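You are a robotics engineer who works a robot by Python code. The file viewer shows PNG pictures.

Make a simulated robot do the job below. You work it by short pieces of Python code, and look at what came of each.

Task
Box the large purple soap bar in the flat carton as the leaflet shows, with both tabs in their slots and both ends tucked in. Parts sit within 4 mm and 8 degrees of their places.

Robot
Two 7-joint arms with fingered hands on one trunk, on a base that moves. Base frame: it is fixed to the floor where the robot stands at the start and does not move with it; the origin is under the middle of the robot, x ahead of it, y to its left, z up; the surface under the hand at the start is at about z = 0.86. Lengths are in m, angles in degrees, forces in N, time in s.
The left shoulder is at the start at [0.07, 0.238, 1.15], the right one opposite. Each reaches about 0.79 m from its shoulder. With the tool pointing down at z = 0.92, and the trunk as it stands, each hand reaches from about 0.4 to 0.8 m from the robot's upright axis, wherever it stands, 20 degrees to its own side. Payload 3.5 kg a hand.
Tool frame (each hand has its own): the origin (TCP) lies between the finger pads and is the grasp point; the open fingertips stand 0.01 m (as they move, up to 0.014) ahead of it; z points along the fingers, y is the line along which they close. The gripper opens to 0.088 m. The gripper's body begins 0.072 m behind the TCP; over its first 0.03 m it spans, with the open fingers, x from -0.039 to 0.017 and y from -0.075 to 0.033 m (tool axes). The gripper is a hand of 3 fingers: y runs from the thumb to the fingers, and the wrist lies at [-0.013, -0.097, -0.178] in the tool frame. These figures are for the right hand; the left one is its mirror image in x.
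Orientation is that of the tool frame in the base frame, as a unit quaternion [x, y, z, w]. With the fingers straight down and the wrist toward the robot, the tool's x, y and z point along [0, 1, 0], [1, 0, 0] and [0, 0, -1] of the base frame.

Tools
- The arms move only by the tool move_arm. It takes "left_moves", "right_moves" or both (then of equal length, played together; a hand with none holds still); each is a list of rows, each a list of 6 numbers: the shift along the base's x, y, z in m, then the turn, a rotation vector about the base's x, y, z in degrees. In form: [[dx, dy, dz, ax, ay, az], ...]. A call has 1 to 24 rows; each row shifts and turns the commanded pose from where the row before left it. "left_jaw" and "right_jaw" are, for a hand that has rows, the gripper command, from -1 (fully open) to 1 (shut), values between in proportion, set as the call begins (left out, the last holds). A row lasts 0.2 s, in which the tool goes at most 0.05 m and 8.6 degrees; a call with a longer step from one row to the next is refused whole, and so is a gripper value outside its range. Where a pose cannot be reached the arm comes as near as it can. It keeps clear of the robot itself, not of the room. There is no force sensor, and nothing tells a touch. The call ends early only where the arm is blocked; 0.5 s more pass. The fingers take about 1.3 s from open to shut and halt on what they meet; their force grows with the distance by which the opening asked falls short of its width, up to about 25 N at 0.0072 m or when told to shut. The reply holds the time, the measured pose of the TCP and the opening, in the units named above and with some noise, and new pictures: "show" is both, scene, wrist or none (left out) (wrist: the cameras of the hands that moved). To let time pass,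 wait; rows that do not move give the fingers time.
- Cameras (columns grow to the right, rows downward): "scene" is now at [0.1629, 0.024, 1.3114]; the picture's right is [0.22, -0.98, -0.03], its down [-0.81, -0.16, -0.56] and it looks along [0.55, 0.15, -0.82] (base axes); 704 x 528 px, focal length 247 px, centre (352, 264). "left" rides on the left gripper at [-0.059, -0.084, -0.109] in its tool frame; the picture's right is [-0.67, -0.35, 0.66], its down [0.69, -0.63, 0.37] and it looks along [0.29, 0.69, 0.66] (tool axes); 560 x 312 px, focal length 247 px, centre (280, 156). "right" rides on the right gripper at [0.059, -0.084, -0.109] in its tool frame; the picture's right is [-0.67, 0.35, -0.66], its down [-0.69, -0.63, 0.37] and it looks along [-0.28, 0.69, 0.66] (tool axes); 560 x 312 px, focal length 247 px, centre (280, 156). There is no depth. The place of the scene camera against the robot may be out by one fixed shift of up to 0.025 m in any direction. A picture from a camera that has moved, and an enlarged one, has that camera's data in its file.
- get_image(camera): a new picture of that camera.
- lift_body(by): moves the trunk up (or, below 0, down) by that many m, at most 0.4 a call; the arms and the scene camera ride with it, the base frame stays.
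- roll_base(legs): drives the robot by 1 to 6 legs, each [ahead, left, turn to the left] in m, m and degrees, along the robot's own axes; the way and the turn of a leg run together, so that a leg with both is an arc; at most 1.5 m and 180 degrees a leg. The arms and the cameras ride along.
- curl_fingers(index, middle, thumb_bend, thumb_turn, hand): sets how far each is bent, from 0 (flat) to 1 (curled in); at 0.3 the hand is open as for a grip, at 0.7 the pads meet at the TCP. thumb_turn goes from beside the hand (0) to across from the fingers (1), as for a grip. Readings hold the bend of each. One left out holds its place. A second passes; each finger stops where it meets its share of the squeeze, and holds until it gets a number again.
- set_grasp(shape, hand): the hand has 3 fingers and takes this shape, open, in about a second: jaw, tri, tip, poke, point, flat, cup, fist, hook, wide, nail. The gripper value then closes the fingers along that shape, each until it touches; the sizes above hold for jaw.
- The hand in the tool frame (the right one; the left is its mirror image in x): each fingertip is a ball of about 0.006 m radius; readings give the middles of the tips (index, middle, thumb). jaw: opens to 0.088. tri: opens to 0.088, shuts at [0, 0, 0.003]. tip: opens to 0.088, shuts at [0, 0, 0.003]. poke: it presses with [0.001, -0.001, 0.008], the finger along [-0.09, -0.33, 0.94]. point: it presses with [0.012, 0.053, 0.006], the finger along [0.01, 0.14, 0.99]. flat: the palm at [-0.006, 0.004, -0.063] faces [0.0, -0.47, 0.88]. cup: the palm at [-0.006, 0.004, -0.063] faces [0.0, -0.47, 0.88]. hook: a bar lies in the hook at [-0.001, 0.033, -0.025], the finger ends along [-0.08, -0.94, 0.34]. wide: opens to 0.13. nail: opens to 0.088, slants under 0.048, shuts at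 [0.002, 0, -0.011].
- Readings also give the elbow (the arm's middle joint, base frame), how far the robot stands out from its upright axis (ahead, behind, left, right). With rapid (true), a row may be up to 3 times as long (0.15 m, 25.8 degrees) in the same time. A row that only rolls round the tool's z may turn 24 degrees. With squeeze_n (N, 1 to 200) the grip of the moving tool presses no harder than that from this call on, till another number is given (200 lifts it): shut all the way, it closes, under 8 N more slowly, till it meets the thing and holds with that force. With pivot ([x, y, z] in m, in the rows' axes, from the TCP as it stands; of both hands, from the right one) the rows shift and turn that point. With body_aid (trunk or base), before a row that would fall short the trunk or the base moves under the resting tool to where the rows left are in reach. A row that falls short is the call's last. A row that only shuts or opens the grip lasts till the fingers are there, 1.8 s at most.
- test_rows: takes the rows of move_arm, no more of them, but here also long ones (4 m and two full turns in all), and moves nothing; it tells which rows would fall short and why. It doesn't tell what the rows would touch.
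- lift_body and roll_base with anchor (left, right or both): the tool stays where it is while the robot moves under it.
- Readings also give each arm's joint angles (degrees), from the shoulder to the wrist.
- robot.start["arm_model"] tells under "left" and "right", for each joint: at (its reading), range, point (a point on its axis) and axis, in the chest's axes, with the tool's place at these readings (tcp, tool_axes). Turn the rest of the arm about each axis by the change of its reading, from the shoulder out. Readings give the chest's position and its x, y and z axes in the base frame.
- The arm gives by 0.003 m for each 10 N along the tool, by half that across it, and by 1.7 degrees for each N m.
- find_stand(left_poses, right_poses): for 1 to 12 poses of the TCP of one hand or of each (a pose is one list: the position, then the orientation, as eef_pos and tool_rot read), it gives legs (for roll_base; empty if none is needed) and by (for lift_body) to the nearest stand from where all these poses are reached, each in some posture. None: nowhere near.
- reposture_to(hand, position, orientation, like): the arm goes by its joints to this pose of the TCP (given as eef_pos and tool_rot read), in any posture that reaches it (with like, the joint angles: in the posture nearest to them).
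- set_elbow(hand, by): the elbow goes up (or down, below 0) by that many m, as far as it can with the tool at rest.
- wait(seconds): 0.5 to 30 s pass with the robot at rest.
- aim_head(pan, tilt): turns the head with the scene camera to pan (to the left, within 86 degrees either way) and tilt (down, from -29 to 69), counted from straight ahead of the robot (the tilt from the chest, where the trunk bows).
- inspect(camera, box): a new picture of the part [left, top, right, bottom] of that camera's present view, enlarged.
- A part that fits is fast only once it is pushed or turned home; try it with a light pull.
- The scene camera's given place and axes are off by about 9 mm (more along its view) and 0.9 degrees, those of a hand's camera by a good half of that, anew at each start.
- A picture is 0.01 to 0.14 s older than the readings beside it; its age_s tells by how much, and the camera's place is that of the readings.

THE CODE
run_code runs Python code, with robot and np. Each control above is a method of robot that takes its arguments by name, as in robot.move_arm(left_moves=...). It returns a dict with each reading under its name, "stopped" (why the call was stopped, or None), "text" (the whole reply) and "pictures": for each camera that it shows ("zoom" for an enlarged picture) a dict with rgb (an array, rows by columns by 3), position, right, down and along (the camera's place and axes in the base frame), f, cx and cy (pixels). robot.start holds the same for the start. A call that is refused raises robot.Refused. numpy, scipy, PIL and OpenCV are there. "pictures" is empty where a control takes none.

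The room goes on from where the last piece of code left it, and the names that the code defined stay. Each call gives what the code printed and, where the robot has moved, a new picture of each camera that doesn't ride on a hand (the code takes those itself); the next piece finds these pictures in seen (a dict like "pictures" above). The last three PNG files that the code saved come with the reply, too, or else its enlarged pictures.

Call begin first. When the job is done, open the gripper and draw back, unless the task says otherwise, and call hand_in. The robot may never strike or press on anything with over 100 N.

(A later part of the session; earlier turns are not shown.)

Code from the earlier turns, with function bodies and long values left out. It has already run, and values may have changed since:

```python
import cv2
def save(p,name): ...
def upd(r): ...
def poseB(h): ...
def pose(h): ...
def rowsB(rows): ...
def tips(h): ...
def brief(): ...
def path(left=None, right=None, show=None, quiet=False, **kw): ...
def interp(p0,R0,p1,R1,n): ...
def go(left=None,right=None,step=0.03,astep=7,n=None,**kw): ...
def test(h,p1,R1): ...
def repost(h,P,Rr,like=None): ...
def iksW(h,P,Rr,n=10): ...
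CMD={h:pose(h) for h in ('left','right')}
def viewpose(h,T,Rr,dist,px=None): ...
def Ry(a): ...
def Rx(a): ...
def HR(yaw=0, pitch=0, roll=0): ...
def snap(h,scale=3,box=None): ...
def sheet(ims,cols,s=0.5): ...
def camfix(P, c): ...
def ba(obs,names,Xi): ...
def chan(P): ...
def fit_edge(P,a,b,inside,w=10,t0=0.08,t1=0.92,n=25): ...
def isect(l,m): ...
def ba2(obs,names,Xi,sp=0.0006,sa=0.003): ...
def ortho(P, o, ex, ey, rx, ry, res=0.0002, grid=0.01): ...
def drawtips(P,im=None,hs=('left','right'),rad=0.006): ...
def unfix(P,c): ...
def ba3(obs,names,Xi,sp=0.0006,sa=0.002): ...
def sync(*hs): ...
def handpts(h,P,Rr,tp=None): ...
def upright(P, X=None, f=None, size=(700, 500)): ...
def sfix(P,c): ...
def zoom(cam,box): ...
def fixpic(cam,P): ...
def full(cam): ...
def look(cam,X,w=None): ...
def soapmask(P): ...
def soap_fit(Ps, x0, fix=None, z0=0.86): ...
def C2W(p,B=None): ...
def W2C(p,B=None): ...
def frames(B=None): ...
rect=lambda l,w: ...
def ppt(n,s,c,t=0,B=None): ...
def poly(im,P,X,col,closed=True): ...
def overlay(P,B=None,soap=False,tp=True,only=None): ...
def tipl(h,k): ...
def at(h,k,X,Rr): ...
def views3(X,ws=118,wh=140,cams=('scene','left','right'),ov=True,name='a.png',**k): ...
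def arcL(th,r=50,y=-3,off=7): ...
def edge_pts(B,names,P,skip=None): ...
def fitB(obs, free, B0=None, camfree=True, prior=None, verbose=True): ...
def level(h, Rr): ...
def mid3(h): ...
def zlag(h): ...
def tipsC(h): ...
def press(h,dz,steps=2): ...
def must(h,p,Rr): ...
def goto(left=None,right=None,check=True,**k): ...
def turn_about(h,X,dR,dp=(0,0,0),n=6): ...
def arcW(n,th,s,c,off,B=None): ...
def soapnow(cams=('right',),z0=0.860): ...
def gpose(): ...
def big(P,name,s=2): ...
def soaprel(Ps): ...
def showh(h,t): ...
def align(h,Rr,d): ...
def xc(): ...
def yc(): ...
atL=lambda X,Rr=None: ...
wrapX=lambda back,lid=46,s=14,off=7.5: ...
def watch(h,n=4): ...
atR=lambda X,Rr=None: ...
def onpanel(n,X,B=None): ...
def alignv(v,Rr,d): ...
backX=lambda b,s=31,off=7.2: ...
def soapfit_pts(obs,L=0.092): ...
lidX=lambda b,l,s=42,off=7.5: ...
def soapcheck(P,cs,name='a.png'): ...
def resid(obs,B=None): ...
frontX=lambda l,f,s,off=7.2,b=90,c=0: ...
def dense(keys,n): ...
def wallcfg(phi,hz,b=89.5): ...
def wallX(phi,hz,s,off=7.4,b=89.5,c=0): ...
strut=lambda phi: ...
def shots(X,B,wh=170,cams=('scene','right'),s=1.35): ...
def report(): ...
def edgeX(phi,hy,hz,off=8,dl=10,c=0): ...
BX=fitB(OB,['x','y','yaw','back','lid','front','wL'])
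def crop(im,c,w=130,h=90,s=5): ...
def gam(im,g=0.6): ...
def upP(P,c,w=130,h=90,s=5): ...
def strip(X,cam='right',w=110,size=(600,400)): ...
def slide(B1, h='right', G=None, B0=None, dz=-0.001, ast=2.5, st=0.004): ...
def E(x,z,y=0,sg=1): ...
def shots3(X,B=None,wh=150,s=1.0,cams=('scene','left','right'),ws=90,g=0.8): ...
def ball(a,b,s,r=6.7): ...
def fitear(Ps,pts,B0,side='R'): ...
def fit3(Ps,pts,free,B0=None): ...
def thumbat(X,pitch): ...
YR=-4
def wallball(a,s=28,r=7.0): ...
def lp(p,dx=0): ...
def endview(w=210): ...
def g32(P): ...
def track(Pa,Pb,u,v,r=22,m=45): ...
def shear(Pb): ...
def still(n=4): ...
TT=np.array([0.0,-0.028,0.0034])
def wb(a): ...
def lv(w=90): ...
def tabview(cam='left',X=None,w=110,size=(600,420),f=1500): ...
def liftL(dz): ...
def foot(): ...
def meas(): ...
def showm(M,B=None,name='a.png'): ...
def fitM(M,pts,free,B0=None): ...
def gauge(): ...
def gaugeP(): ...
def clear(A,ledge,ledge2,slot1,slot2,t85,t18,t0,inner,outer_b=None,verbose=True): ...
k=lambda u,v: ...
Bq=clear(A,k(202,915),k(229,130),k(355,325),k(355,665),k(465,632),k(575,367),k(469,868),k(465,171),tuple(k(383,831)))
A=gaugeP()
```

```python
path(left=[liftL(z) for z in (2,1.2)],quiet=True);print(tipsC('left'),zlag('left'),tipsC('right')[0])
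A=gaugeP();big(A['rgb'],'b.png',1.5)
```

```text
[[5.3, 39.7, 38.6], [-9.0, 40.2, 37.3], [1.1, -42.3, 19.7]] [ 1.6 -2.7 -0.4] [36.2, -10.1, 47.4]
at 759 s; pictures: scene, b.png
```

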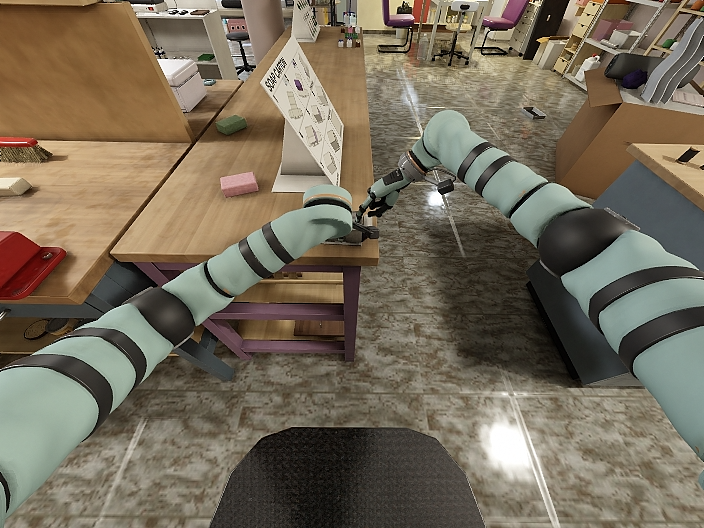

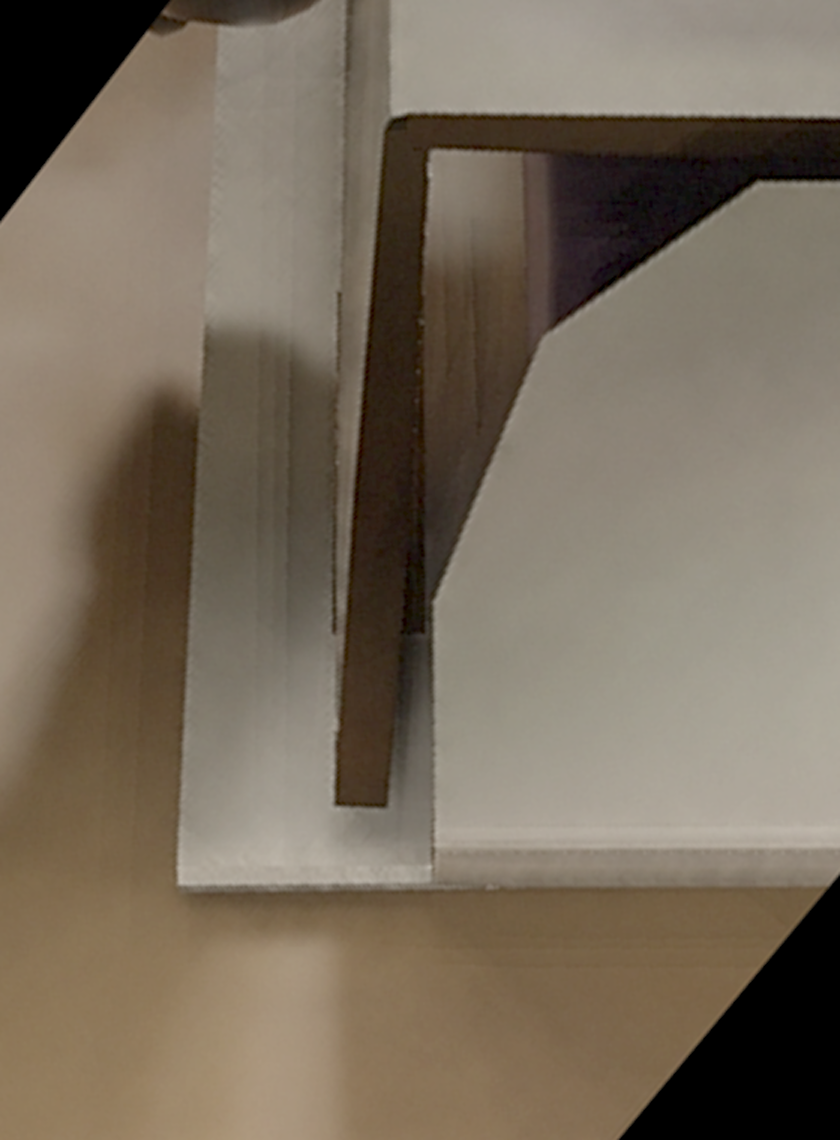

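```python
def autog(A,show=False):
    im=cv2.resize(np.ascontiguousarray(A['rgb']),None,fx=1.5,fy=1.5,interpolation=cv2.INTER_CUBIC).astype(np.float32)
    g=cv2.GaussianBlur(im.mean(2),(0,0),1.5);sat=cv2.GaussianBlur((im[...,0]-im[...,2])/(im.mean(2)+1),(0,0),1.5)
    v0=int(np.argmax(g[:400,470]<90))
    rowt=g[v0+50:v0+58].mean(0);ut=250+int(np.argmax(rowt[250:]<75))
    # tuck chamfer: bright flap against the dark inside
    us=[]
    for v in range(380,480,10):
        r_=g[v,400:700];us.append((v,400+np.where(r_<95)[0].max()))
    us=np.array(us);pl=np.polyfit(us[:,0],us[:,1],1)
    # bottom end of the dark band and the ledge edge
    ul=100+int(np.argmax(sat[840:860].mean(0)[100:]<0.25))
    vb=max(v for v in range(700,850) if (g[v,ul+60:ul+250]<85).sum()>25)
    ub=ul+60+int(np.argmax(g[vb-10:vb-4].mean(0)[ul+60:]<85))
    return dict(v0=v0,ut=ut,uch=round(float(np.polyval(pl,430)),1),ul=ul,vb=vb,ub=ub)
print(autog(A))
```

```text
{'v0': 114, 'ut': 381, 'uch': 503.1, 'ul': 178, 'vb': 806, 'ub': 335}
at 759 s; pictures: none, as the robot has not moved
```

```python
def gaps():
    global A
    A=gaugeP();m=autog(A);tl=m['ul']+254.5
    return round((tl-m['ut']-48)/24.3,2),round(-31-(tl-m['ub'])/21.4,2),m
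top,bot,m=gaps();print(top,bot,m)
for it in range(10):
    if 0.55<=top<=1.15 and -35.1<=bot<=-33.75: print('good');break
    if not(-2<top<3.5 and -39<bot<-29): print('odd reading');break
    et=0.85-top;eb=bot+34.4;dy=-0.7*et;dl=float(np.clip((eb-0.7*et)*0.7/0.5,-2.5,2.0))
    pL0,RL0=CMD['left'];piv=C2W([0,39,38]);t=liftL(dl)
    go(left=(t[0]+yc()*dy/1000,t[1]),n=2,quiet=True)
    top,bot,m=gaps();print(it,round(dy,2),round(dl,2),'->',top,bot,m,zlag('left'),tipsC('left')[2])
big(A['rgb'],'b.png',1.5)
```

```text
0.14 -35.56 {'v0': 114, 'ut': 381, 'uch': 502.9, 'ul': 178, 'vb': 806, 'ub': 335}
0 -0.5 -2.32 -> 0.51 -35.7 {'v0': 145, 'ut': 350, 'uch': 475.4, 'ul': 156, 'vb': 830, 'ub': 310} [ 1.3 -2.1 -0.7] [0.8, -41.8, 15.8]
1 -0.24 -2.15 -> 0.64 -35.7 {'v0': 152, 'ut': 342, 'uch': 470.8, 'ul': 151, 'vb': 835, 'ub': 305} [ 0.5 -2.1 -0.1] [0.9, -43.3, 14.2]
2 -0.15 -2.03 -> 4.42 -35.7 {'v0': 159, 'ut': 250, 'uch': 471.0, 'ul': 151, 'vb': 840, 'ub': 305} [ 0.6 -2.6 -0.8] [1.2, -43.6, 11.5]
odd reading
at 761 s; pictures: scene, b.png
```

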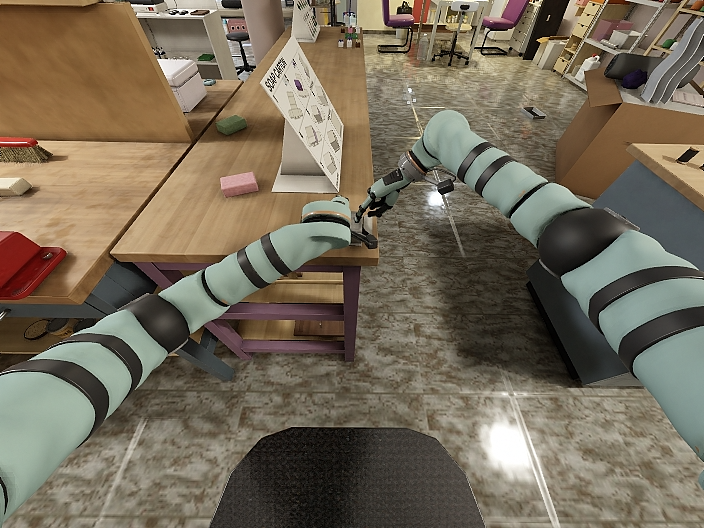

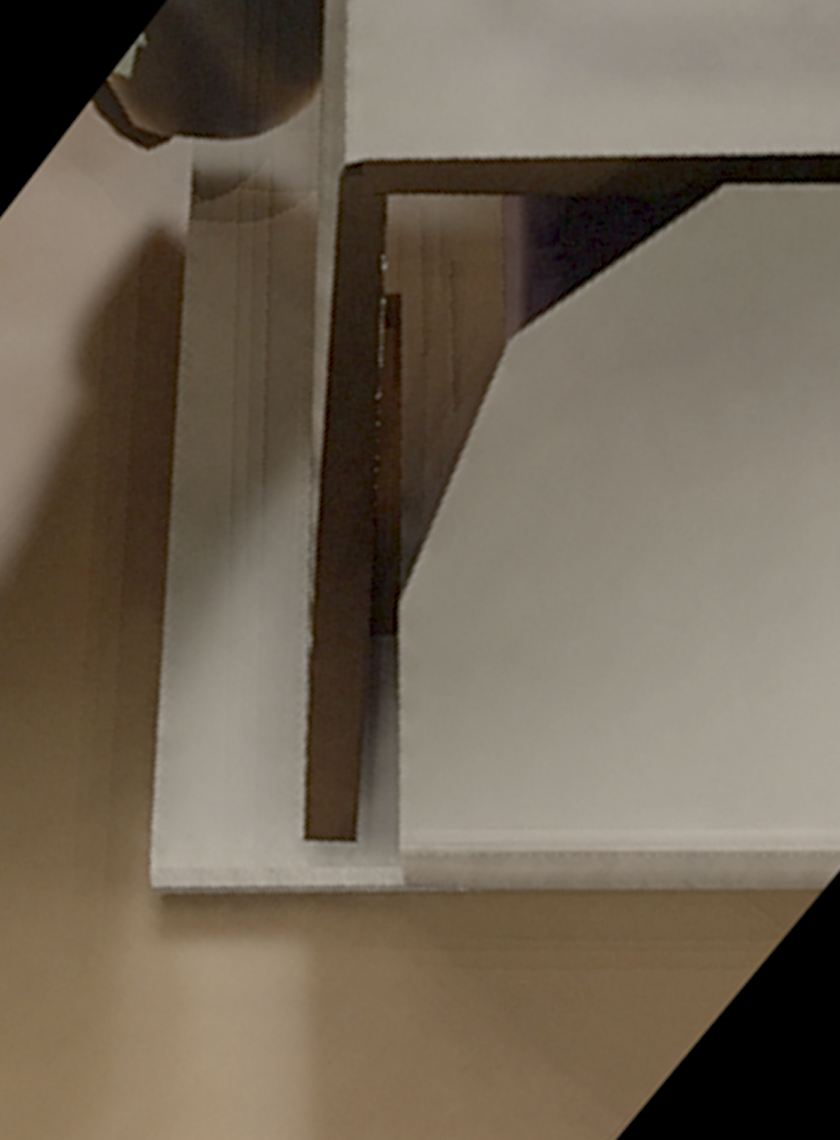

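```python
ims=[]
for i in range(4):
    go(right=(CMD['right'][0]+[0,0,-0.001],None),n=2,quiet=True)
    A=gaugeP();print(i,autog(A),zlag('right'),tipsC('right')[0]);ims.append(A['rgb'][:660,60:460])
big(np.hstack(ims),'b.png',1.15)
```

```text
0 {'v0': 185, 'ut': 250, 'uch': 462.6, 'ul': 134, 'vb': 849, 'ub': 288} [-0.4  1.4  0. ] [36.4, -9.6, 47.2]
1 {'v0': 151, 'ut': 297, 'uch': 431.3, 'ul': 115, 'vb': 846, 'ub': 270} [-1.7  1.   0.6] [36.9, -10.1, 47.4]
Traceback (most recent call last):
  File "code181", line 4, in <module>
    A=gaugeP();print(i,autog(A),zlag('right'),tipsC('right')[0]);ims.append(A['rgb'][:660,60:460])
                       ~~~~~^^^
  File "code179", line 9, in autog
    r_=g[v,400:700];us.append((v,400+np.where(r_<95)[0].max()))
                                     ~~~~~~~~~~~~~~~~~~~~~~^^
ValueError: zero-size array to reduction operation maximum which has no identity
at 763 s; pictures: scene, 1648_zoom.png, 1651_zoom.png, 1654_zoom.png
```

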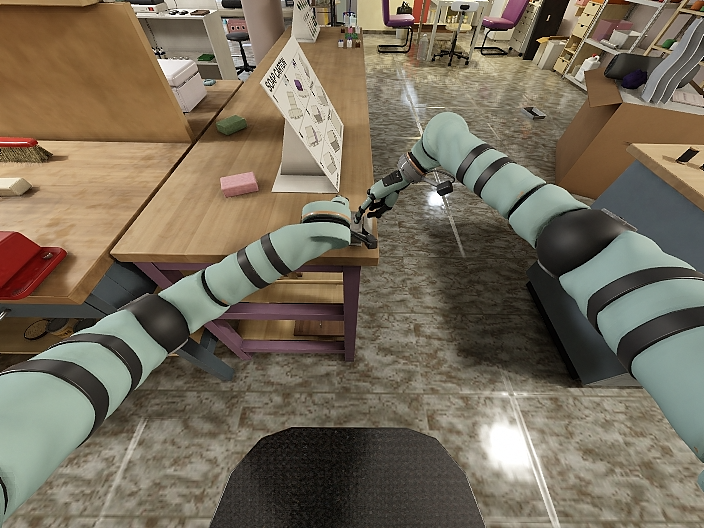

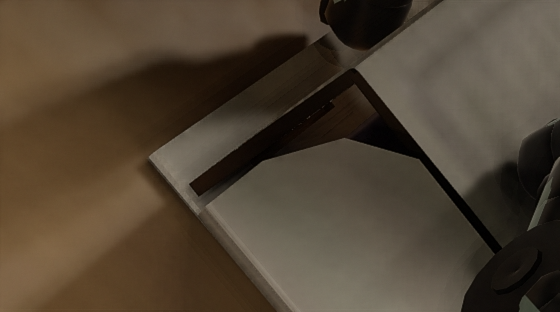

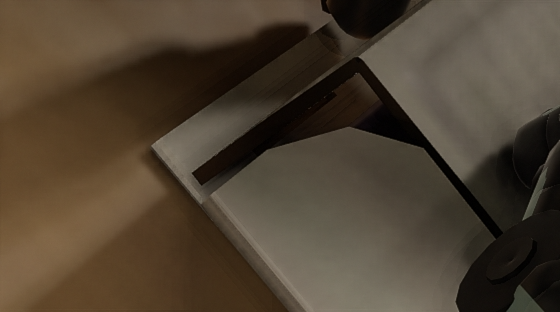

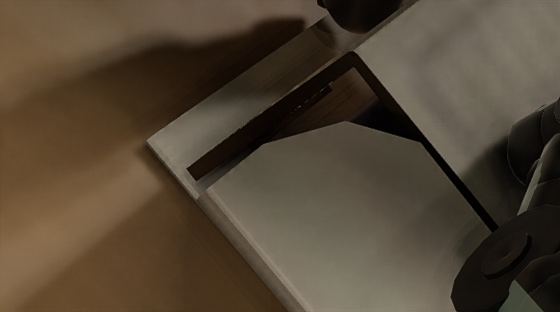

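```python
print(zlag('right'),tipsC('right')[0],tipsC('left'))
A=gaugeP();X=C2W([40,-33,6]);Bp=upright(look('left',X,94),X,size=(500,760),f=2000)
big(np.hstack([A['rgb'],gam(Bp['rgb'],0.55)]),'b.png',1.5)
```

```text
[-2.1  2.6 -0.3] [35.5, -10.7, 45.7] [[5.4, 37.7, 38.2], [-9.2, 38.6, 37.2], [1.1, -43.5, 11.3]]
at 763 s; pictures: b.png
```

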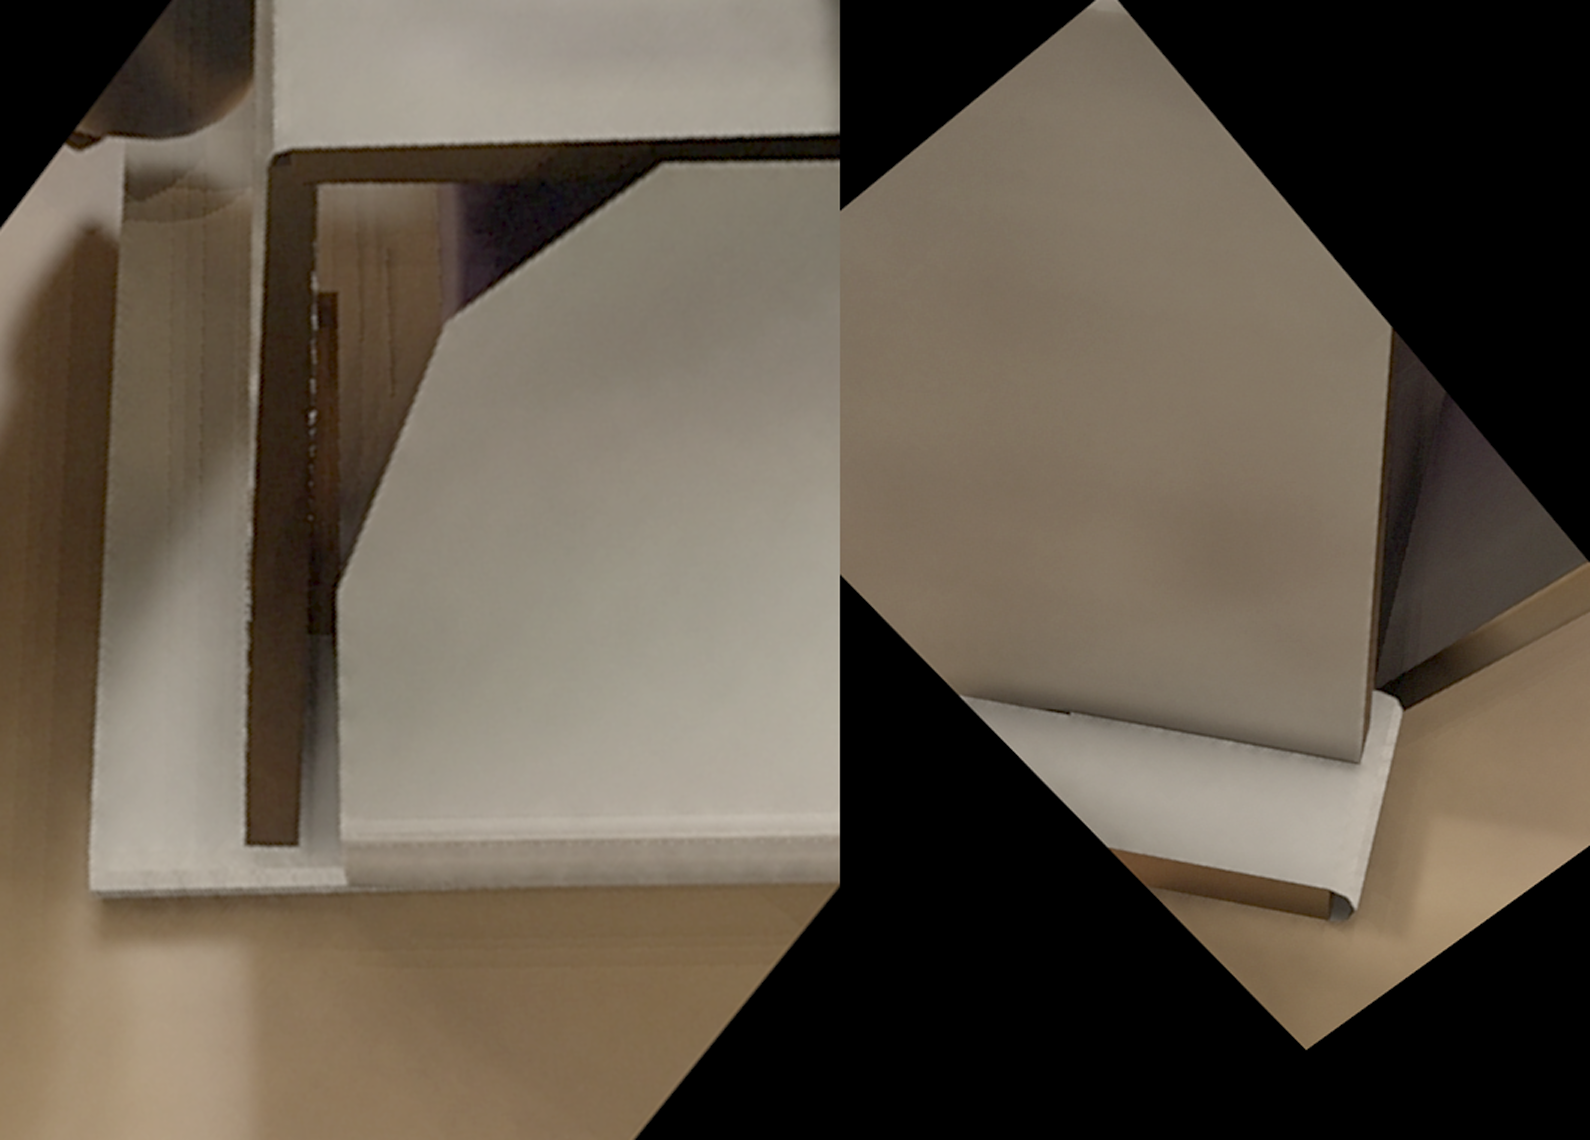

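```python
Bq=clear(A,k(90,888),k(124,200),k(251,293),k(248,634),k(336,585),k(444,322),k(342,828),k(316,184),tuple(k(246,845)))
BX.update({k_:Bq[k_] for k_ in ('x','y','yaw','wR','tR')});BX.update(back=89.7,lid=90.3,front=87.5)
go(right=(CMD['right'][0]+[0,0,-0.003],None),n=3,quiet=True);print(zlag('right'),tipsC('right')[0])
go(left=(None,None),n=5,left_jaw=-1.0,quiet=True)
go(right=(CMD['right'][0]+[0,0,0.010],None),n=5,quiet=True)
upd(robot.wait(seconds=1.5))
A=gaugeP();X=C2W([40,-33,6]);Bp=upright(look('left',X,94),X,size=(500,760),f=2000)
big(np.hstack([A['rgb'],gam(Bp['rgb'],0.55)]),'b.png',1.5)
```

```text
rms 1.5 [-4.96  0.8  -0.32  0.1   2.5  -0.25] cam [177.3 -30.3 141.3] inner top [ 50.   -31.61  39.11] outer bottom [ 50.   -35.24   2.74]
[-1.2  2.3  2.2] [35.6, -5.1, 44.6]
at 769 s; pictures: scene, b.png
```

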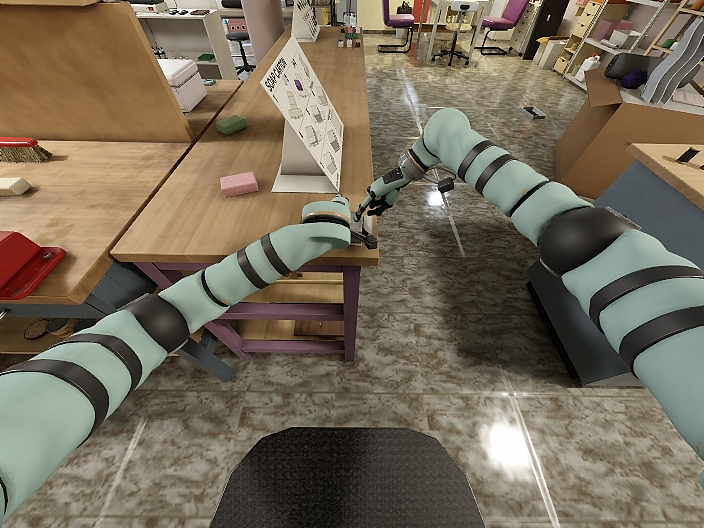

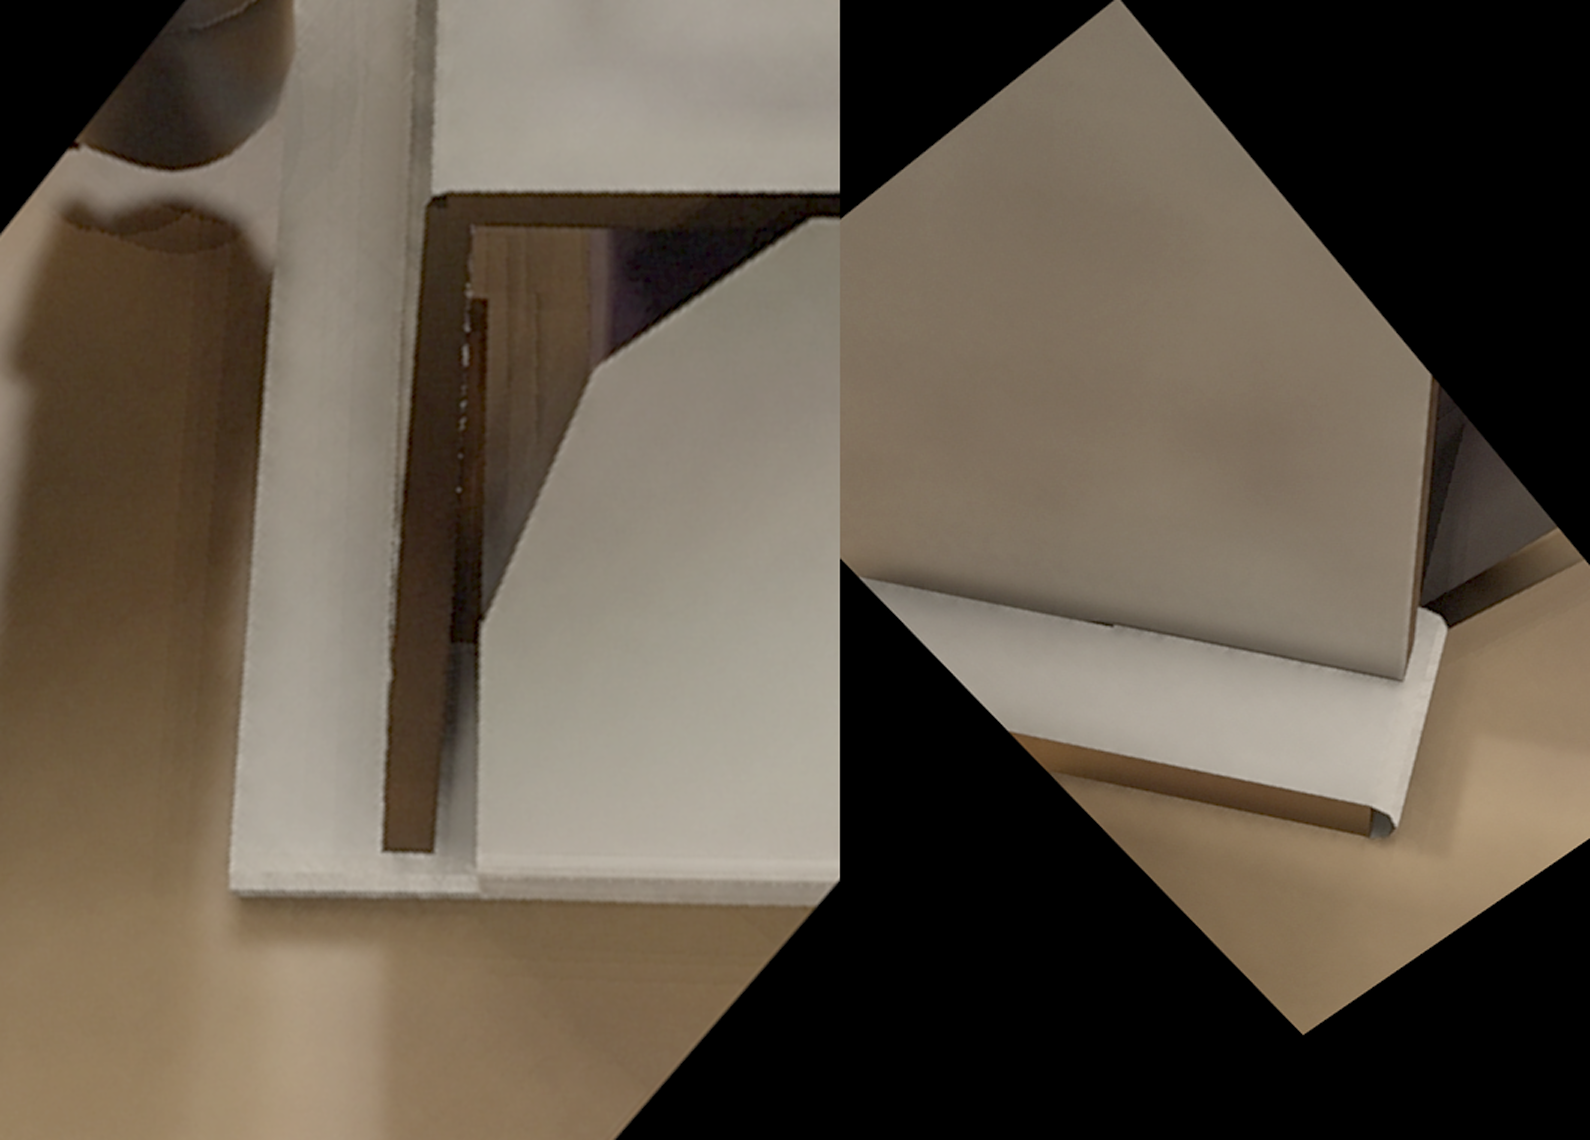

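```python
go(left=(CMD['left'][0]-CMD['left'][1].apply([0,0,0.06]),None),step=0.01,quiet=True);sync()
goto(right=(CMD['right'][0]+[0,-0.03,0.04],CMD['right'][1]))
tl_=viewpose('left',E(0,20,0,-1),HR(-80,25),0.19);showh('left',tl_)
tr_=viewpose('right',E(0,20,0),HR(85,25),0.19);showh('right',tr_)
goto(left=(C2W([-30,-15,130]),HR(-45,15)))
goto(left=tl_,right=tr_)
VL_=upright(look('left',E(0,20,0,-1),200),E(0,20,0,-1),size=(640,520),f=1200);VR_=upright(look('right',E(0,20,0),200),E(0,20,0),size=(640,520),f=1200)
S_=look('scene',C2W([0,0,20]),118)
for p in (VL_,VR_): p['rgb']=gam(p['rgb'],0.55)
pad=lambda im:np.pad(im,((0,528-im.shape[0]),(0,0),(0,0)))
save(np.vstack([np.hstack([S_['rgb'],pad(VL_['rgb']),pad(VR_['rgb'])]),np.hstack([overlay(S_),pad(overlay(VL_)),pad(overlay(VR_))])]),'a.png')
```

```text
right err mm [ 1.   1.4 -0.4]
{'idx': [-54.0, 76.0, 86.0], 'mid': [-55.0, 92.0, 85.0], 'thb': [-144.0, 61.0, 44.0], 'cam': [-205.0, -13.0, 129.0], 'wrist': [-261.0, 47.0, 186.0], 'b1': [-212.0, 86.0, 116.0], 'b2': [-199.0, 31.0, 116.0]}
{'idx': [37.0, 70.0, 88.0], 'mid': [112.0, 86.0, 107.0], 'thb': [71.0, 65.0, 97.0], 'cam': [206.0, 15.0, 129.0], 'wrist': [250.0, 85.0, 186.0], 'b1': [193.0, 114.0, 116.0], 'b2': [192.0, 59.0, 116.0]}
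left err mm [-0.2 -1.6  1. ]
Traceback (most recent call last):
  File "code184", line 6, in <module>
    goto(left=tl_,right=tr_)
    ~~~~^^^^^^^^^^^^^^^^^^^^
  File "code45", line 10, in goto
    if t is not None and t[0] is not None: sync(h) if t[1] is not None else None; must(h,t[0],t[1] if t[1] is not None else CMD[h][1])
                                                                                  ~~~~^^^^^^^^^^^^^^^^^^^^^^^^^^^^^^^^^^^^^^^^^^^^^^^^
  File "code45", line 5, in must
    if 'every row is in reach' not in t: raise RuntimeError(h+': '+t)
                                         ^^^^^^^^^^^^^^^^^^^^^^^^^^^^
RuntimeError: right: right hand would fall short: row 3 (row 3: the arm is stretched; short by 0.014 m and 4.0 degrees; the last pose is in reach with the trunk moved by -0.1 m; with body_aid the robot looks for a place from which the rows are in reach)
right fingertips at the last pose, as now bent (base frame): [[0.488, -0.039, 0.949], [0.477, -0.115, 0.968], [0.472, -0.069, 0.959]]
at 776 s; pictures: scene
```

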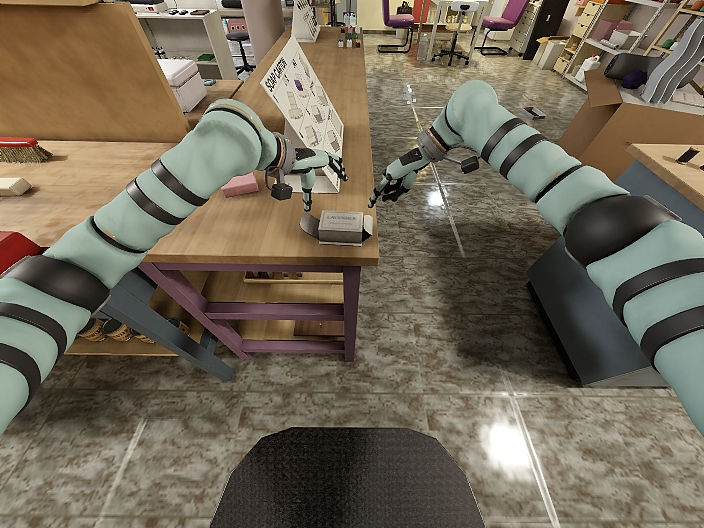

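```python
goto(left=tl_)
VL_=upright(look('left',E(0,20,0,-1),170),E(0,20,0,-1),size=(900,700),f=1700);VL_['rgb']=gam(VL_['rgb'],0.5)
S_=look('scene',C2W([0,0,20]),100)
pad=lambda im:np.pad(im,((0,700-im.shape[0]),(0,0),(0,0)))
save(np.vstack([np.hstack([VL_['rgb'],pad(S_['rgb'])]),np.hstack([overlay(VL_),pad(overlay(S_))])]),'a.png')
```

```text
left err mm [ 1.7 -0.1  0.4]
at 780 s; pictures: scene, a.png
```

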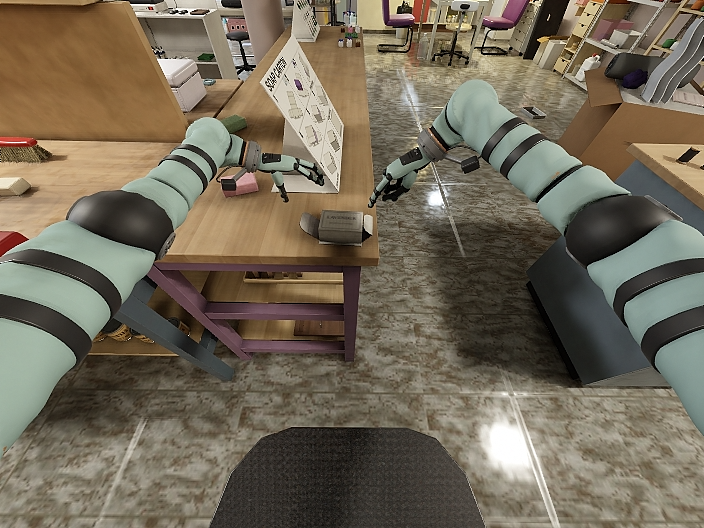

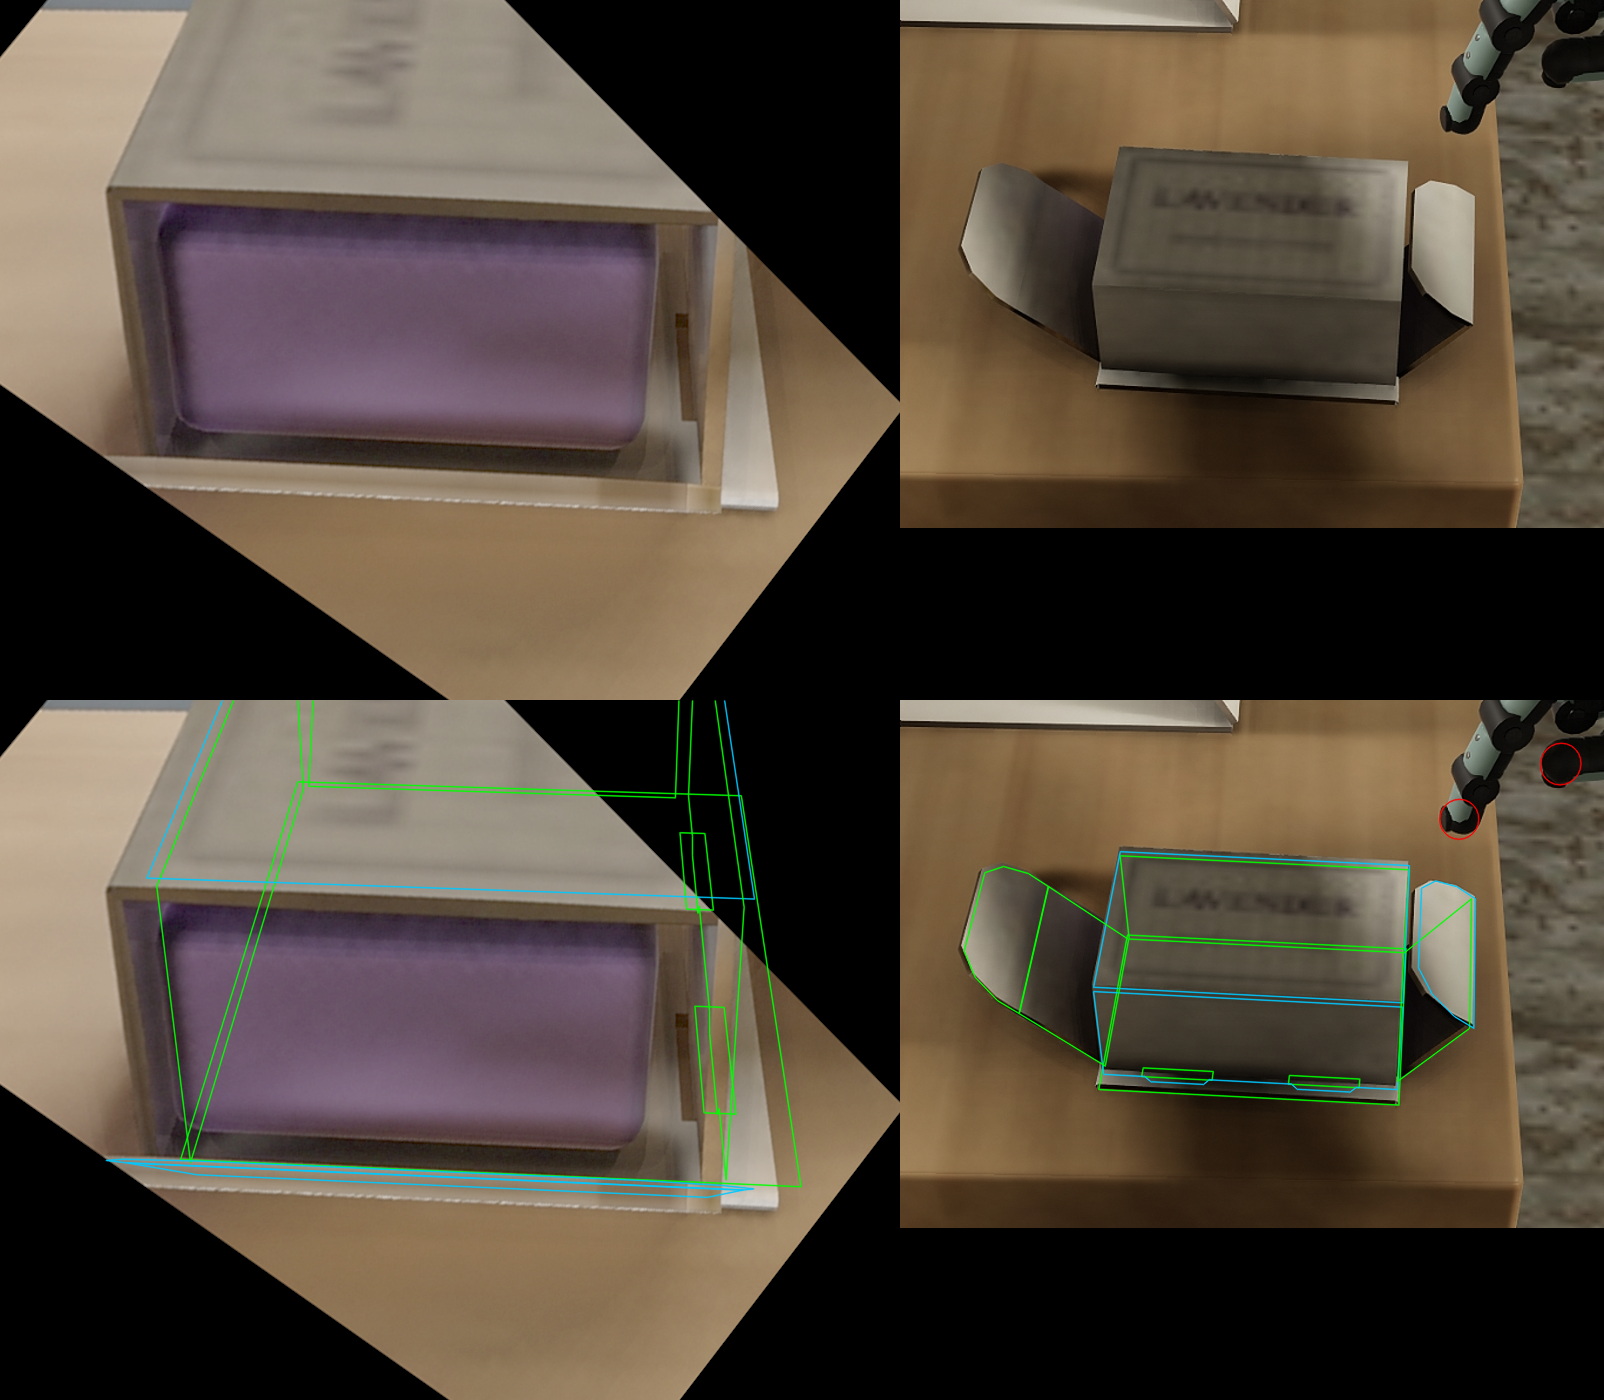

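```python
obs=[(VL_,1,[('lid',-1,-50,-1,107,186),('lid',1,-50,1,122,200),('lid',64.7,-50,1,716,224),('base',-42,-51.2,1,778,503),('base',-31.2,-37,1,683,420)]),
     (S_,1,[('lid',-1,-50,-1,1119-900,147),('lid',-1,50,-1,1408-900,161),('lid',66.7,-50,-1,1093-900,286),('lid',66.7,50,-1,1402-900,300),('base',-42,-50.7,1,1097-900,385),('base',-42,50.7,1,1398-900,400),('tR',0,-31,-1,1473-900,324),('tR',24,-19,-1,1414-900,270),('tR',24,19,-1,1415-900,189),('tL',24,-19,1,962-900,245)])]
Bn=fitB(obs,['x','y','yaw','back','lid','wR','tR','wL'],BX);BX.update(Bn)
ims=soapcheck(VL_,[(1.5,1.6),(1.5,2.6)])
save(np.hstack([overlay(dict(VL_,rgb=im),tp=False,only=['lid']) for im in ims]),'a.png')
```

```text
{'x': 0.0236, 'y': -0.1397, 'yaw': -92.6, 'back': 89.4, 'lid': 90.7, 'front': 87.5, 'wR': 49.7, 'tR': 100.0, 'wL': 41.6, 'tL': -0.7} cam [-0.3 -0.6  0.1  0.3  0.6  0.2] rms 1.42 max 4.8
at 780 s; pictures: a.png
```

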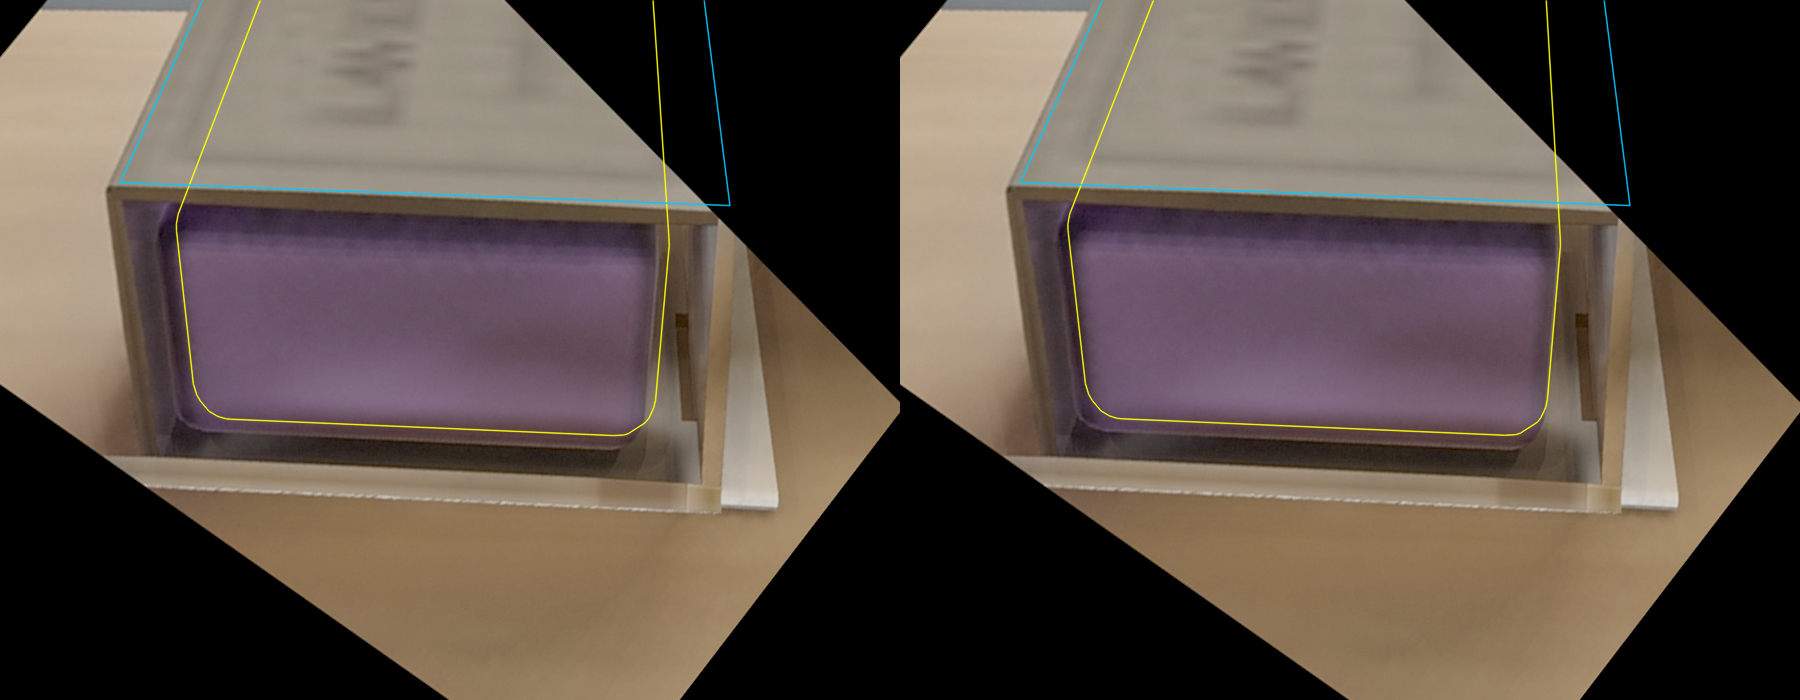

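```python
Bs=fitB([(dict(VL_),1,[('lid',-1,-50,-1,107,186),('lid',1,-50,1,122,200),('lid',64.7,-50,1,716,224),('base',-42,-51.2,1,778,503),('base',-31.2,-37,1,683,420),('front',38,-50,1,702,486)])],['x','y','yaw'],BX)
Bsave=dict(BX);BX.update(Bs)
ims=soapcheck(VL_,[(0.5,2.4),(-0.3,2.9)])
out=np.hstack([overlay(dict(VL_,rgb=im),tp=False,only=['lid']) for im in ims]);BX.update(Bsave)
save(out,'a.png')
```

```text
{'x': 0.0239, 'y': -0.1389, 'yaw': -92.6, 'back': 89.4, 'lid': 90.7, 'front': 87.5, 'wR': 49.7, 'tR': 100.0, 'wL': 41.6, 'tL': -0.7} cam [-0.  -0.  -0.1] rms 1.85 max 4.6
at 780 s; pictures: a.png
```

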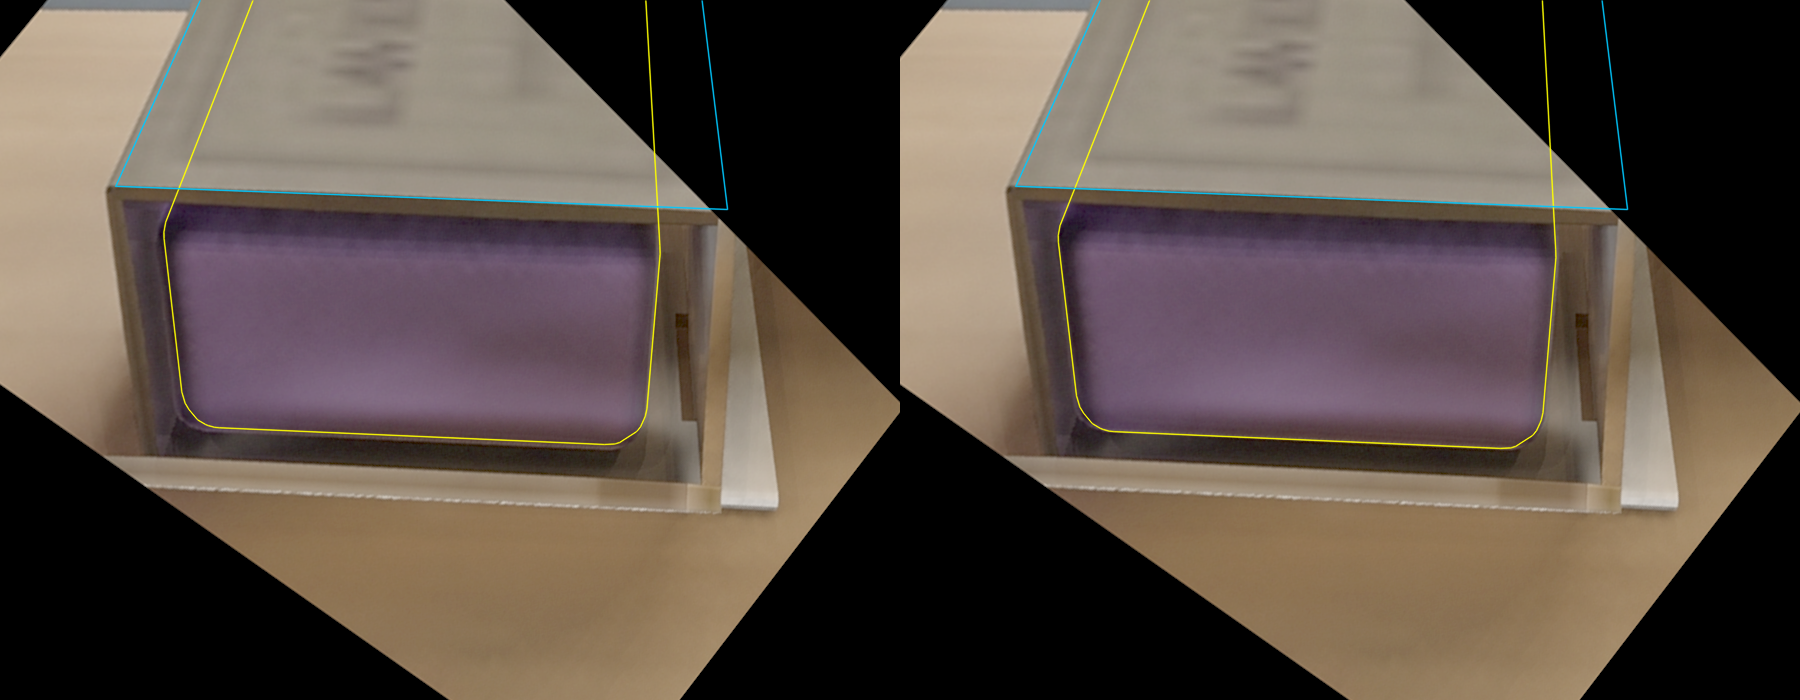

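```python
BX.update(tR=94,wR=50)
goto(left=(C2W([-40,0,120]),HR(-85,15)))
go(left=(None,None),n=5,left_jaw=0.0,quiet=True)
RR=HR(60,50)
goto(right=atR(E(90,70,-10),HR(70,25)));goto(right=atR(E(60,14,YR)))
XT=E(11-55.5,50,0)
goto(left=thumbat(XT+[0,0,0.02],10));goto(left=thumbat(XT,10),step=0.006);print(tipsC('left'))
press('left',0.0062,steps=2)
XTc=CMD['left'][0]+CMD['left'][1].apply(TT)
goto(right=atR(E(34,11,YR)),step=0.006)
path(right=[wb(a) for a in (38,41,44,46)],quiet=True)
path(left=[lp(p,dx) for p,dx in ((8,0),(5,0),(2,0),(0,0),(-2,-0.3),(-4,-0.6),(-5.5,-1),(-7,-1.3))],quiet=True)
print(tipsC('right'),zlag('right'),tipsC('left'),zlag('left'))
Ps=shots3(E(12,30,-10),dict(BX,wR=47,tR=112),ws=70,wh=120)
```

```text
left err mm [ 1.1  1.5 -0.2]
left err mm [ 1.2 -0.9  0.6]
[[62.0, -3.8, 61.3], [62.3, 11.6, 60.3], [6.6, 0.9, 51.8]]
left lag [ 1.8 -2.5  1. ] [[63.6, -3.2, 58.6], [63.9, 12.2, 57.6], [8.2, 1.5, 49.1]]
left lag [ 0.1 -1.1  3.4] [[62.3, -5.1, 57.8], [62.7, 10.3, 56.9], [6.7, 1.0, 48.8]]
right err mm [ 0.3  0.  -1.8]
[[74.7, -2.9, 14.7], [150.4, -20.4, 1.0], [104.4, -22.0, 8.5]] [0.4 0.5 0.3] [[60.0, -3.1, 40.4], [62.5, 12.4, 39.4], [3.7, 1.7, 48.4]] [ 2.  -1.9  2.5]
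at 803 s; pictures: scene, a.png
```

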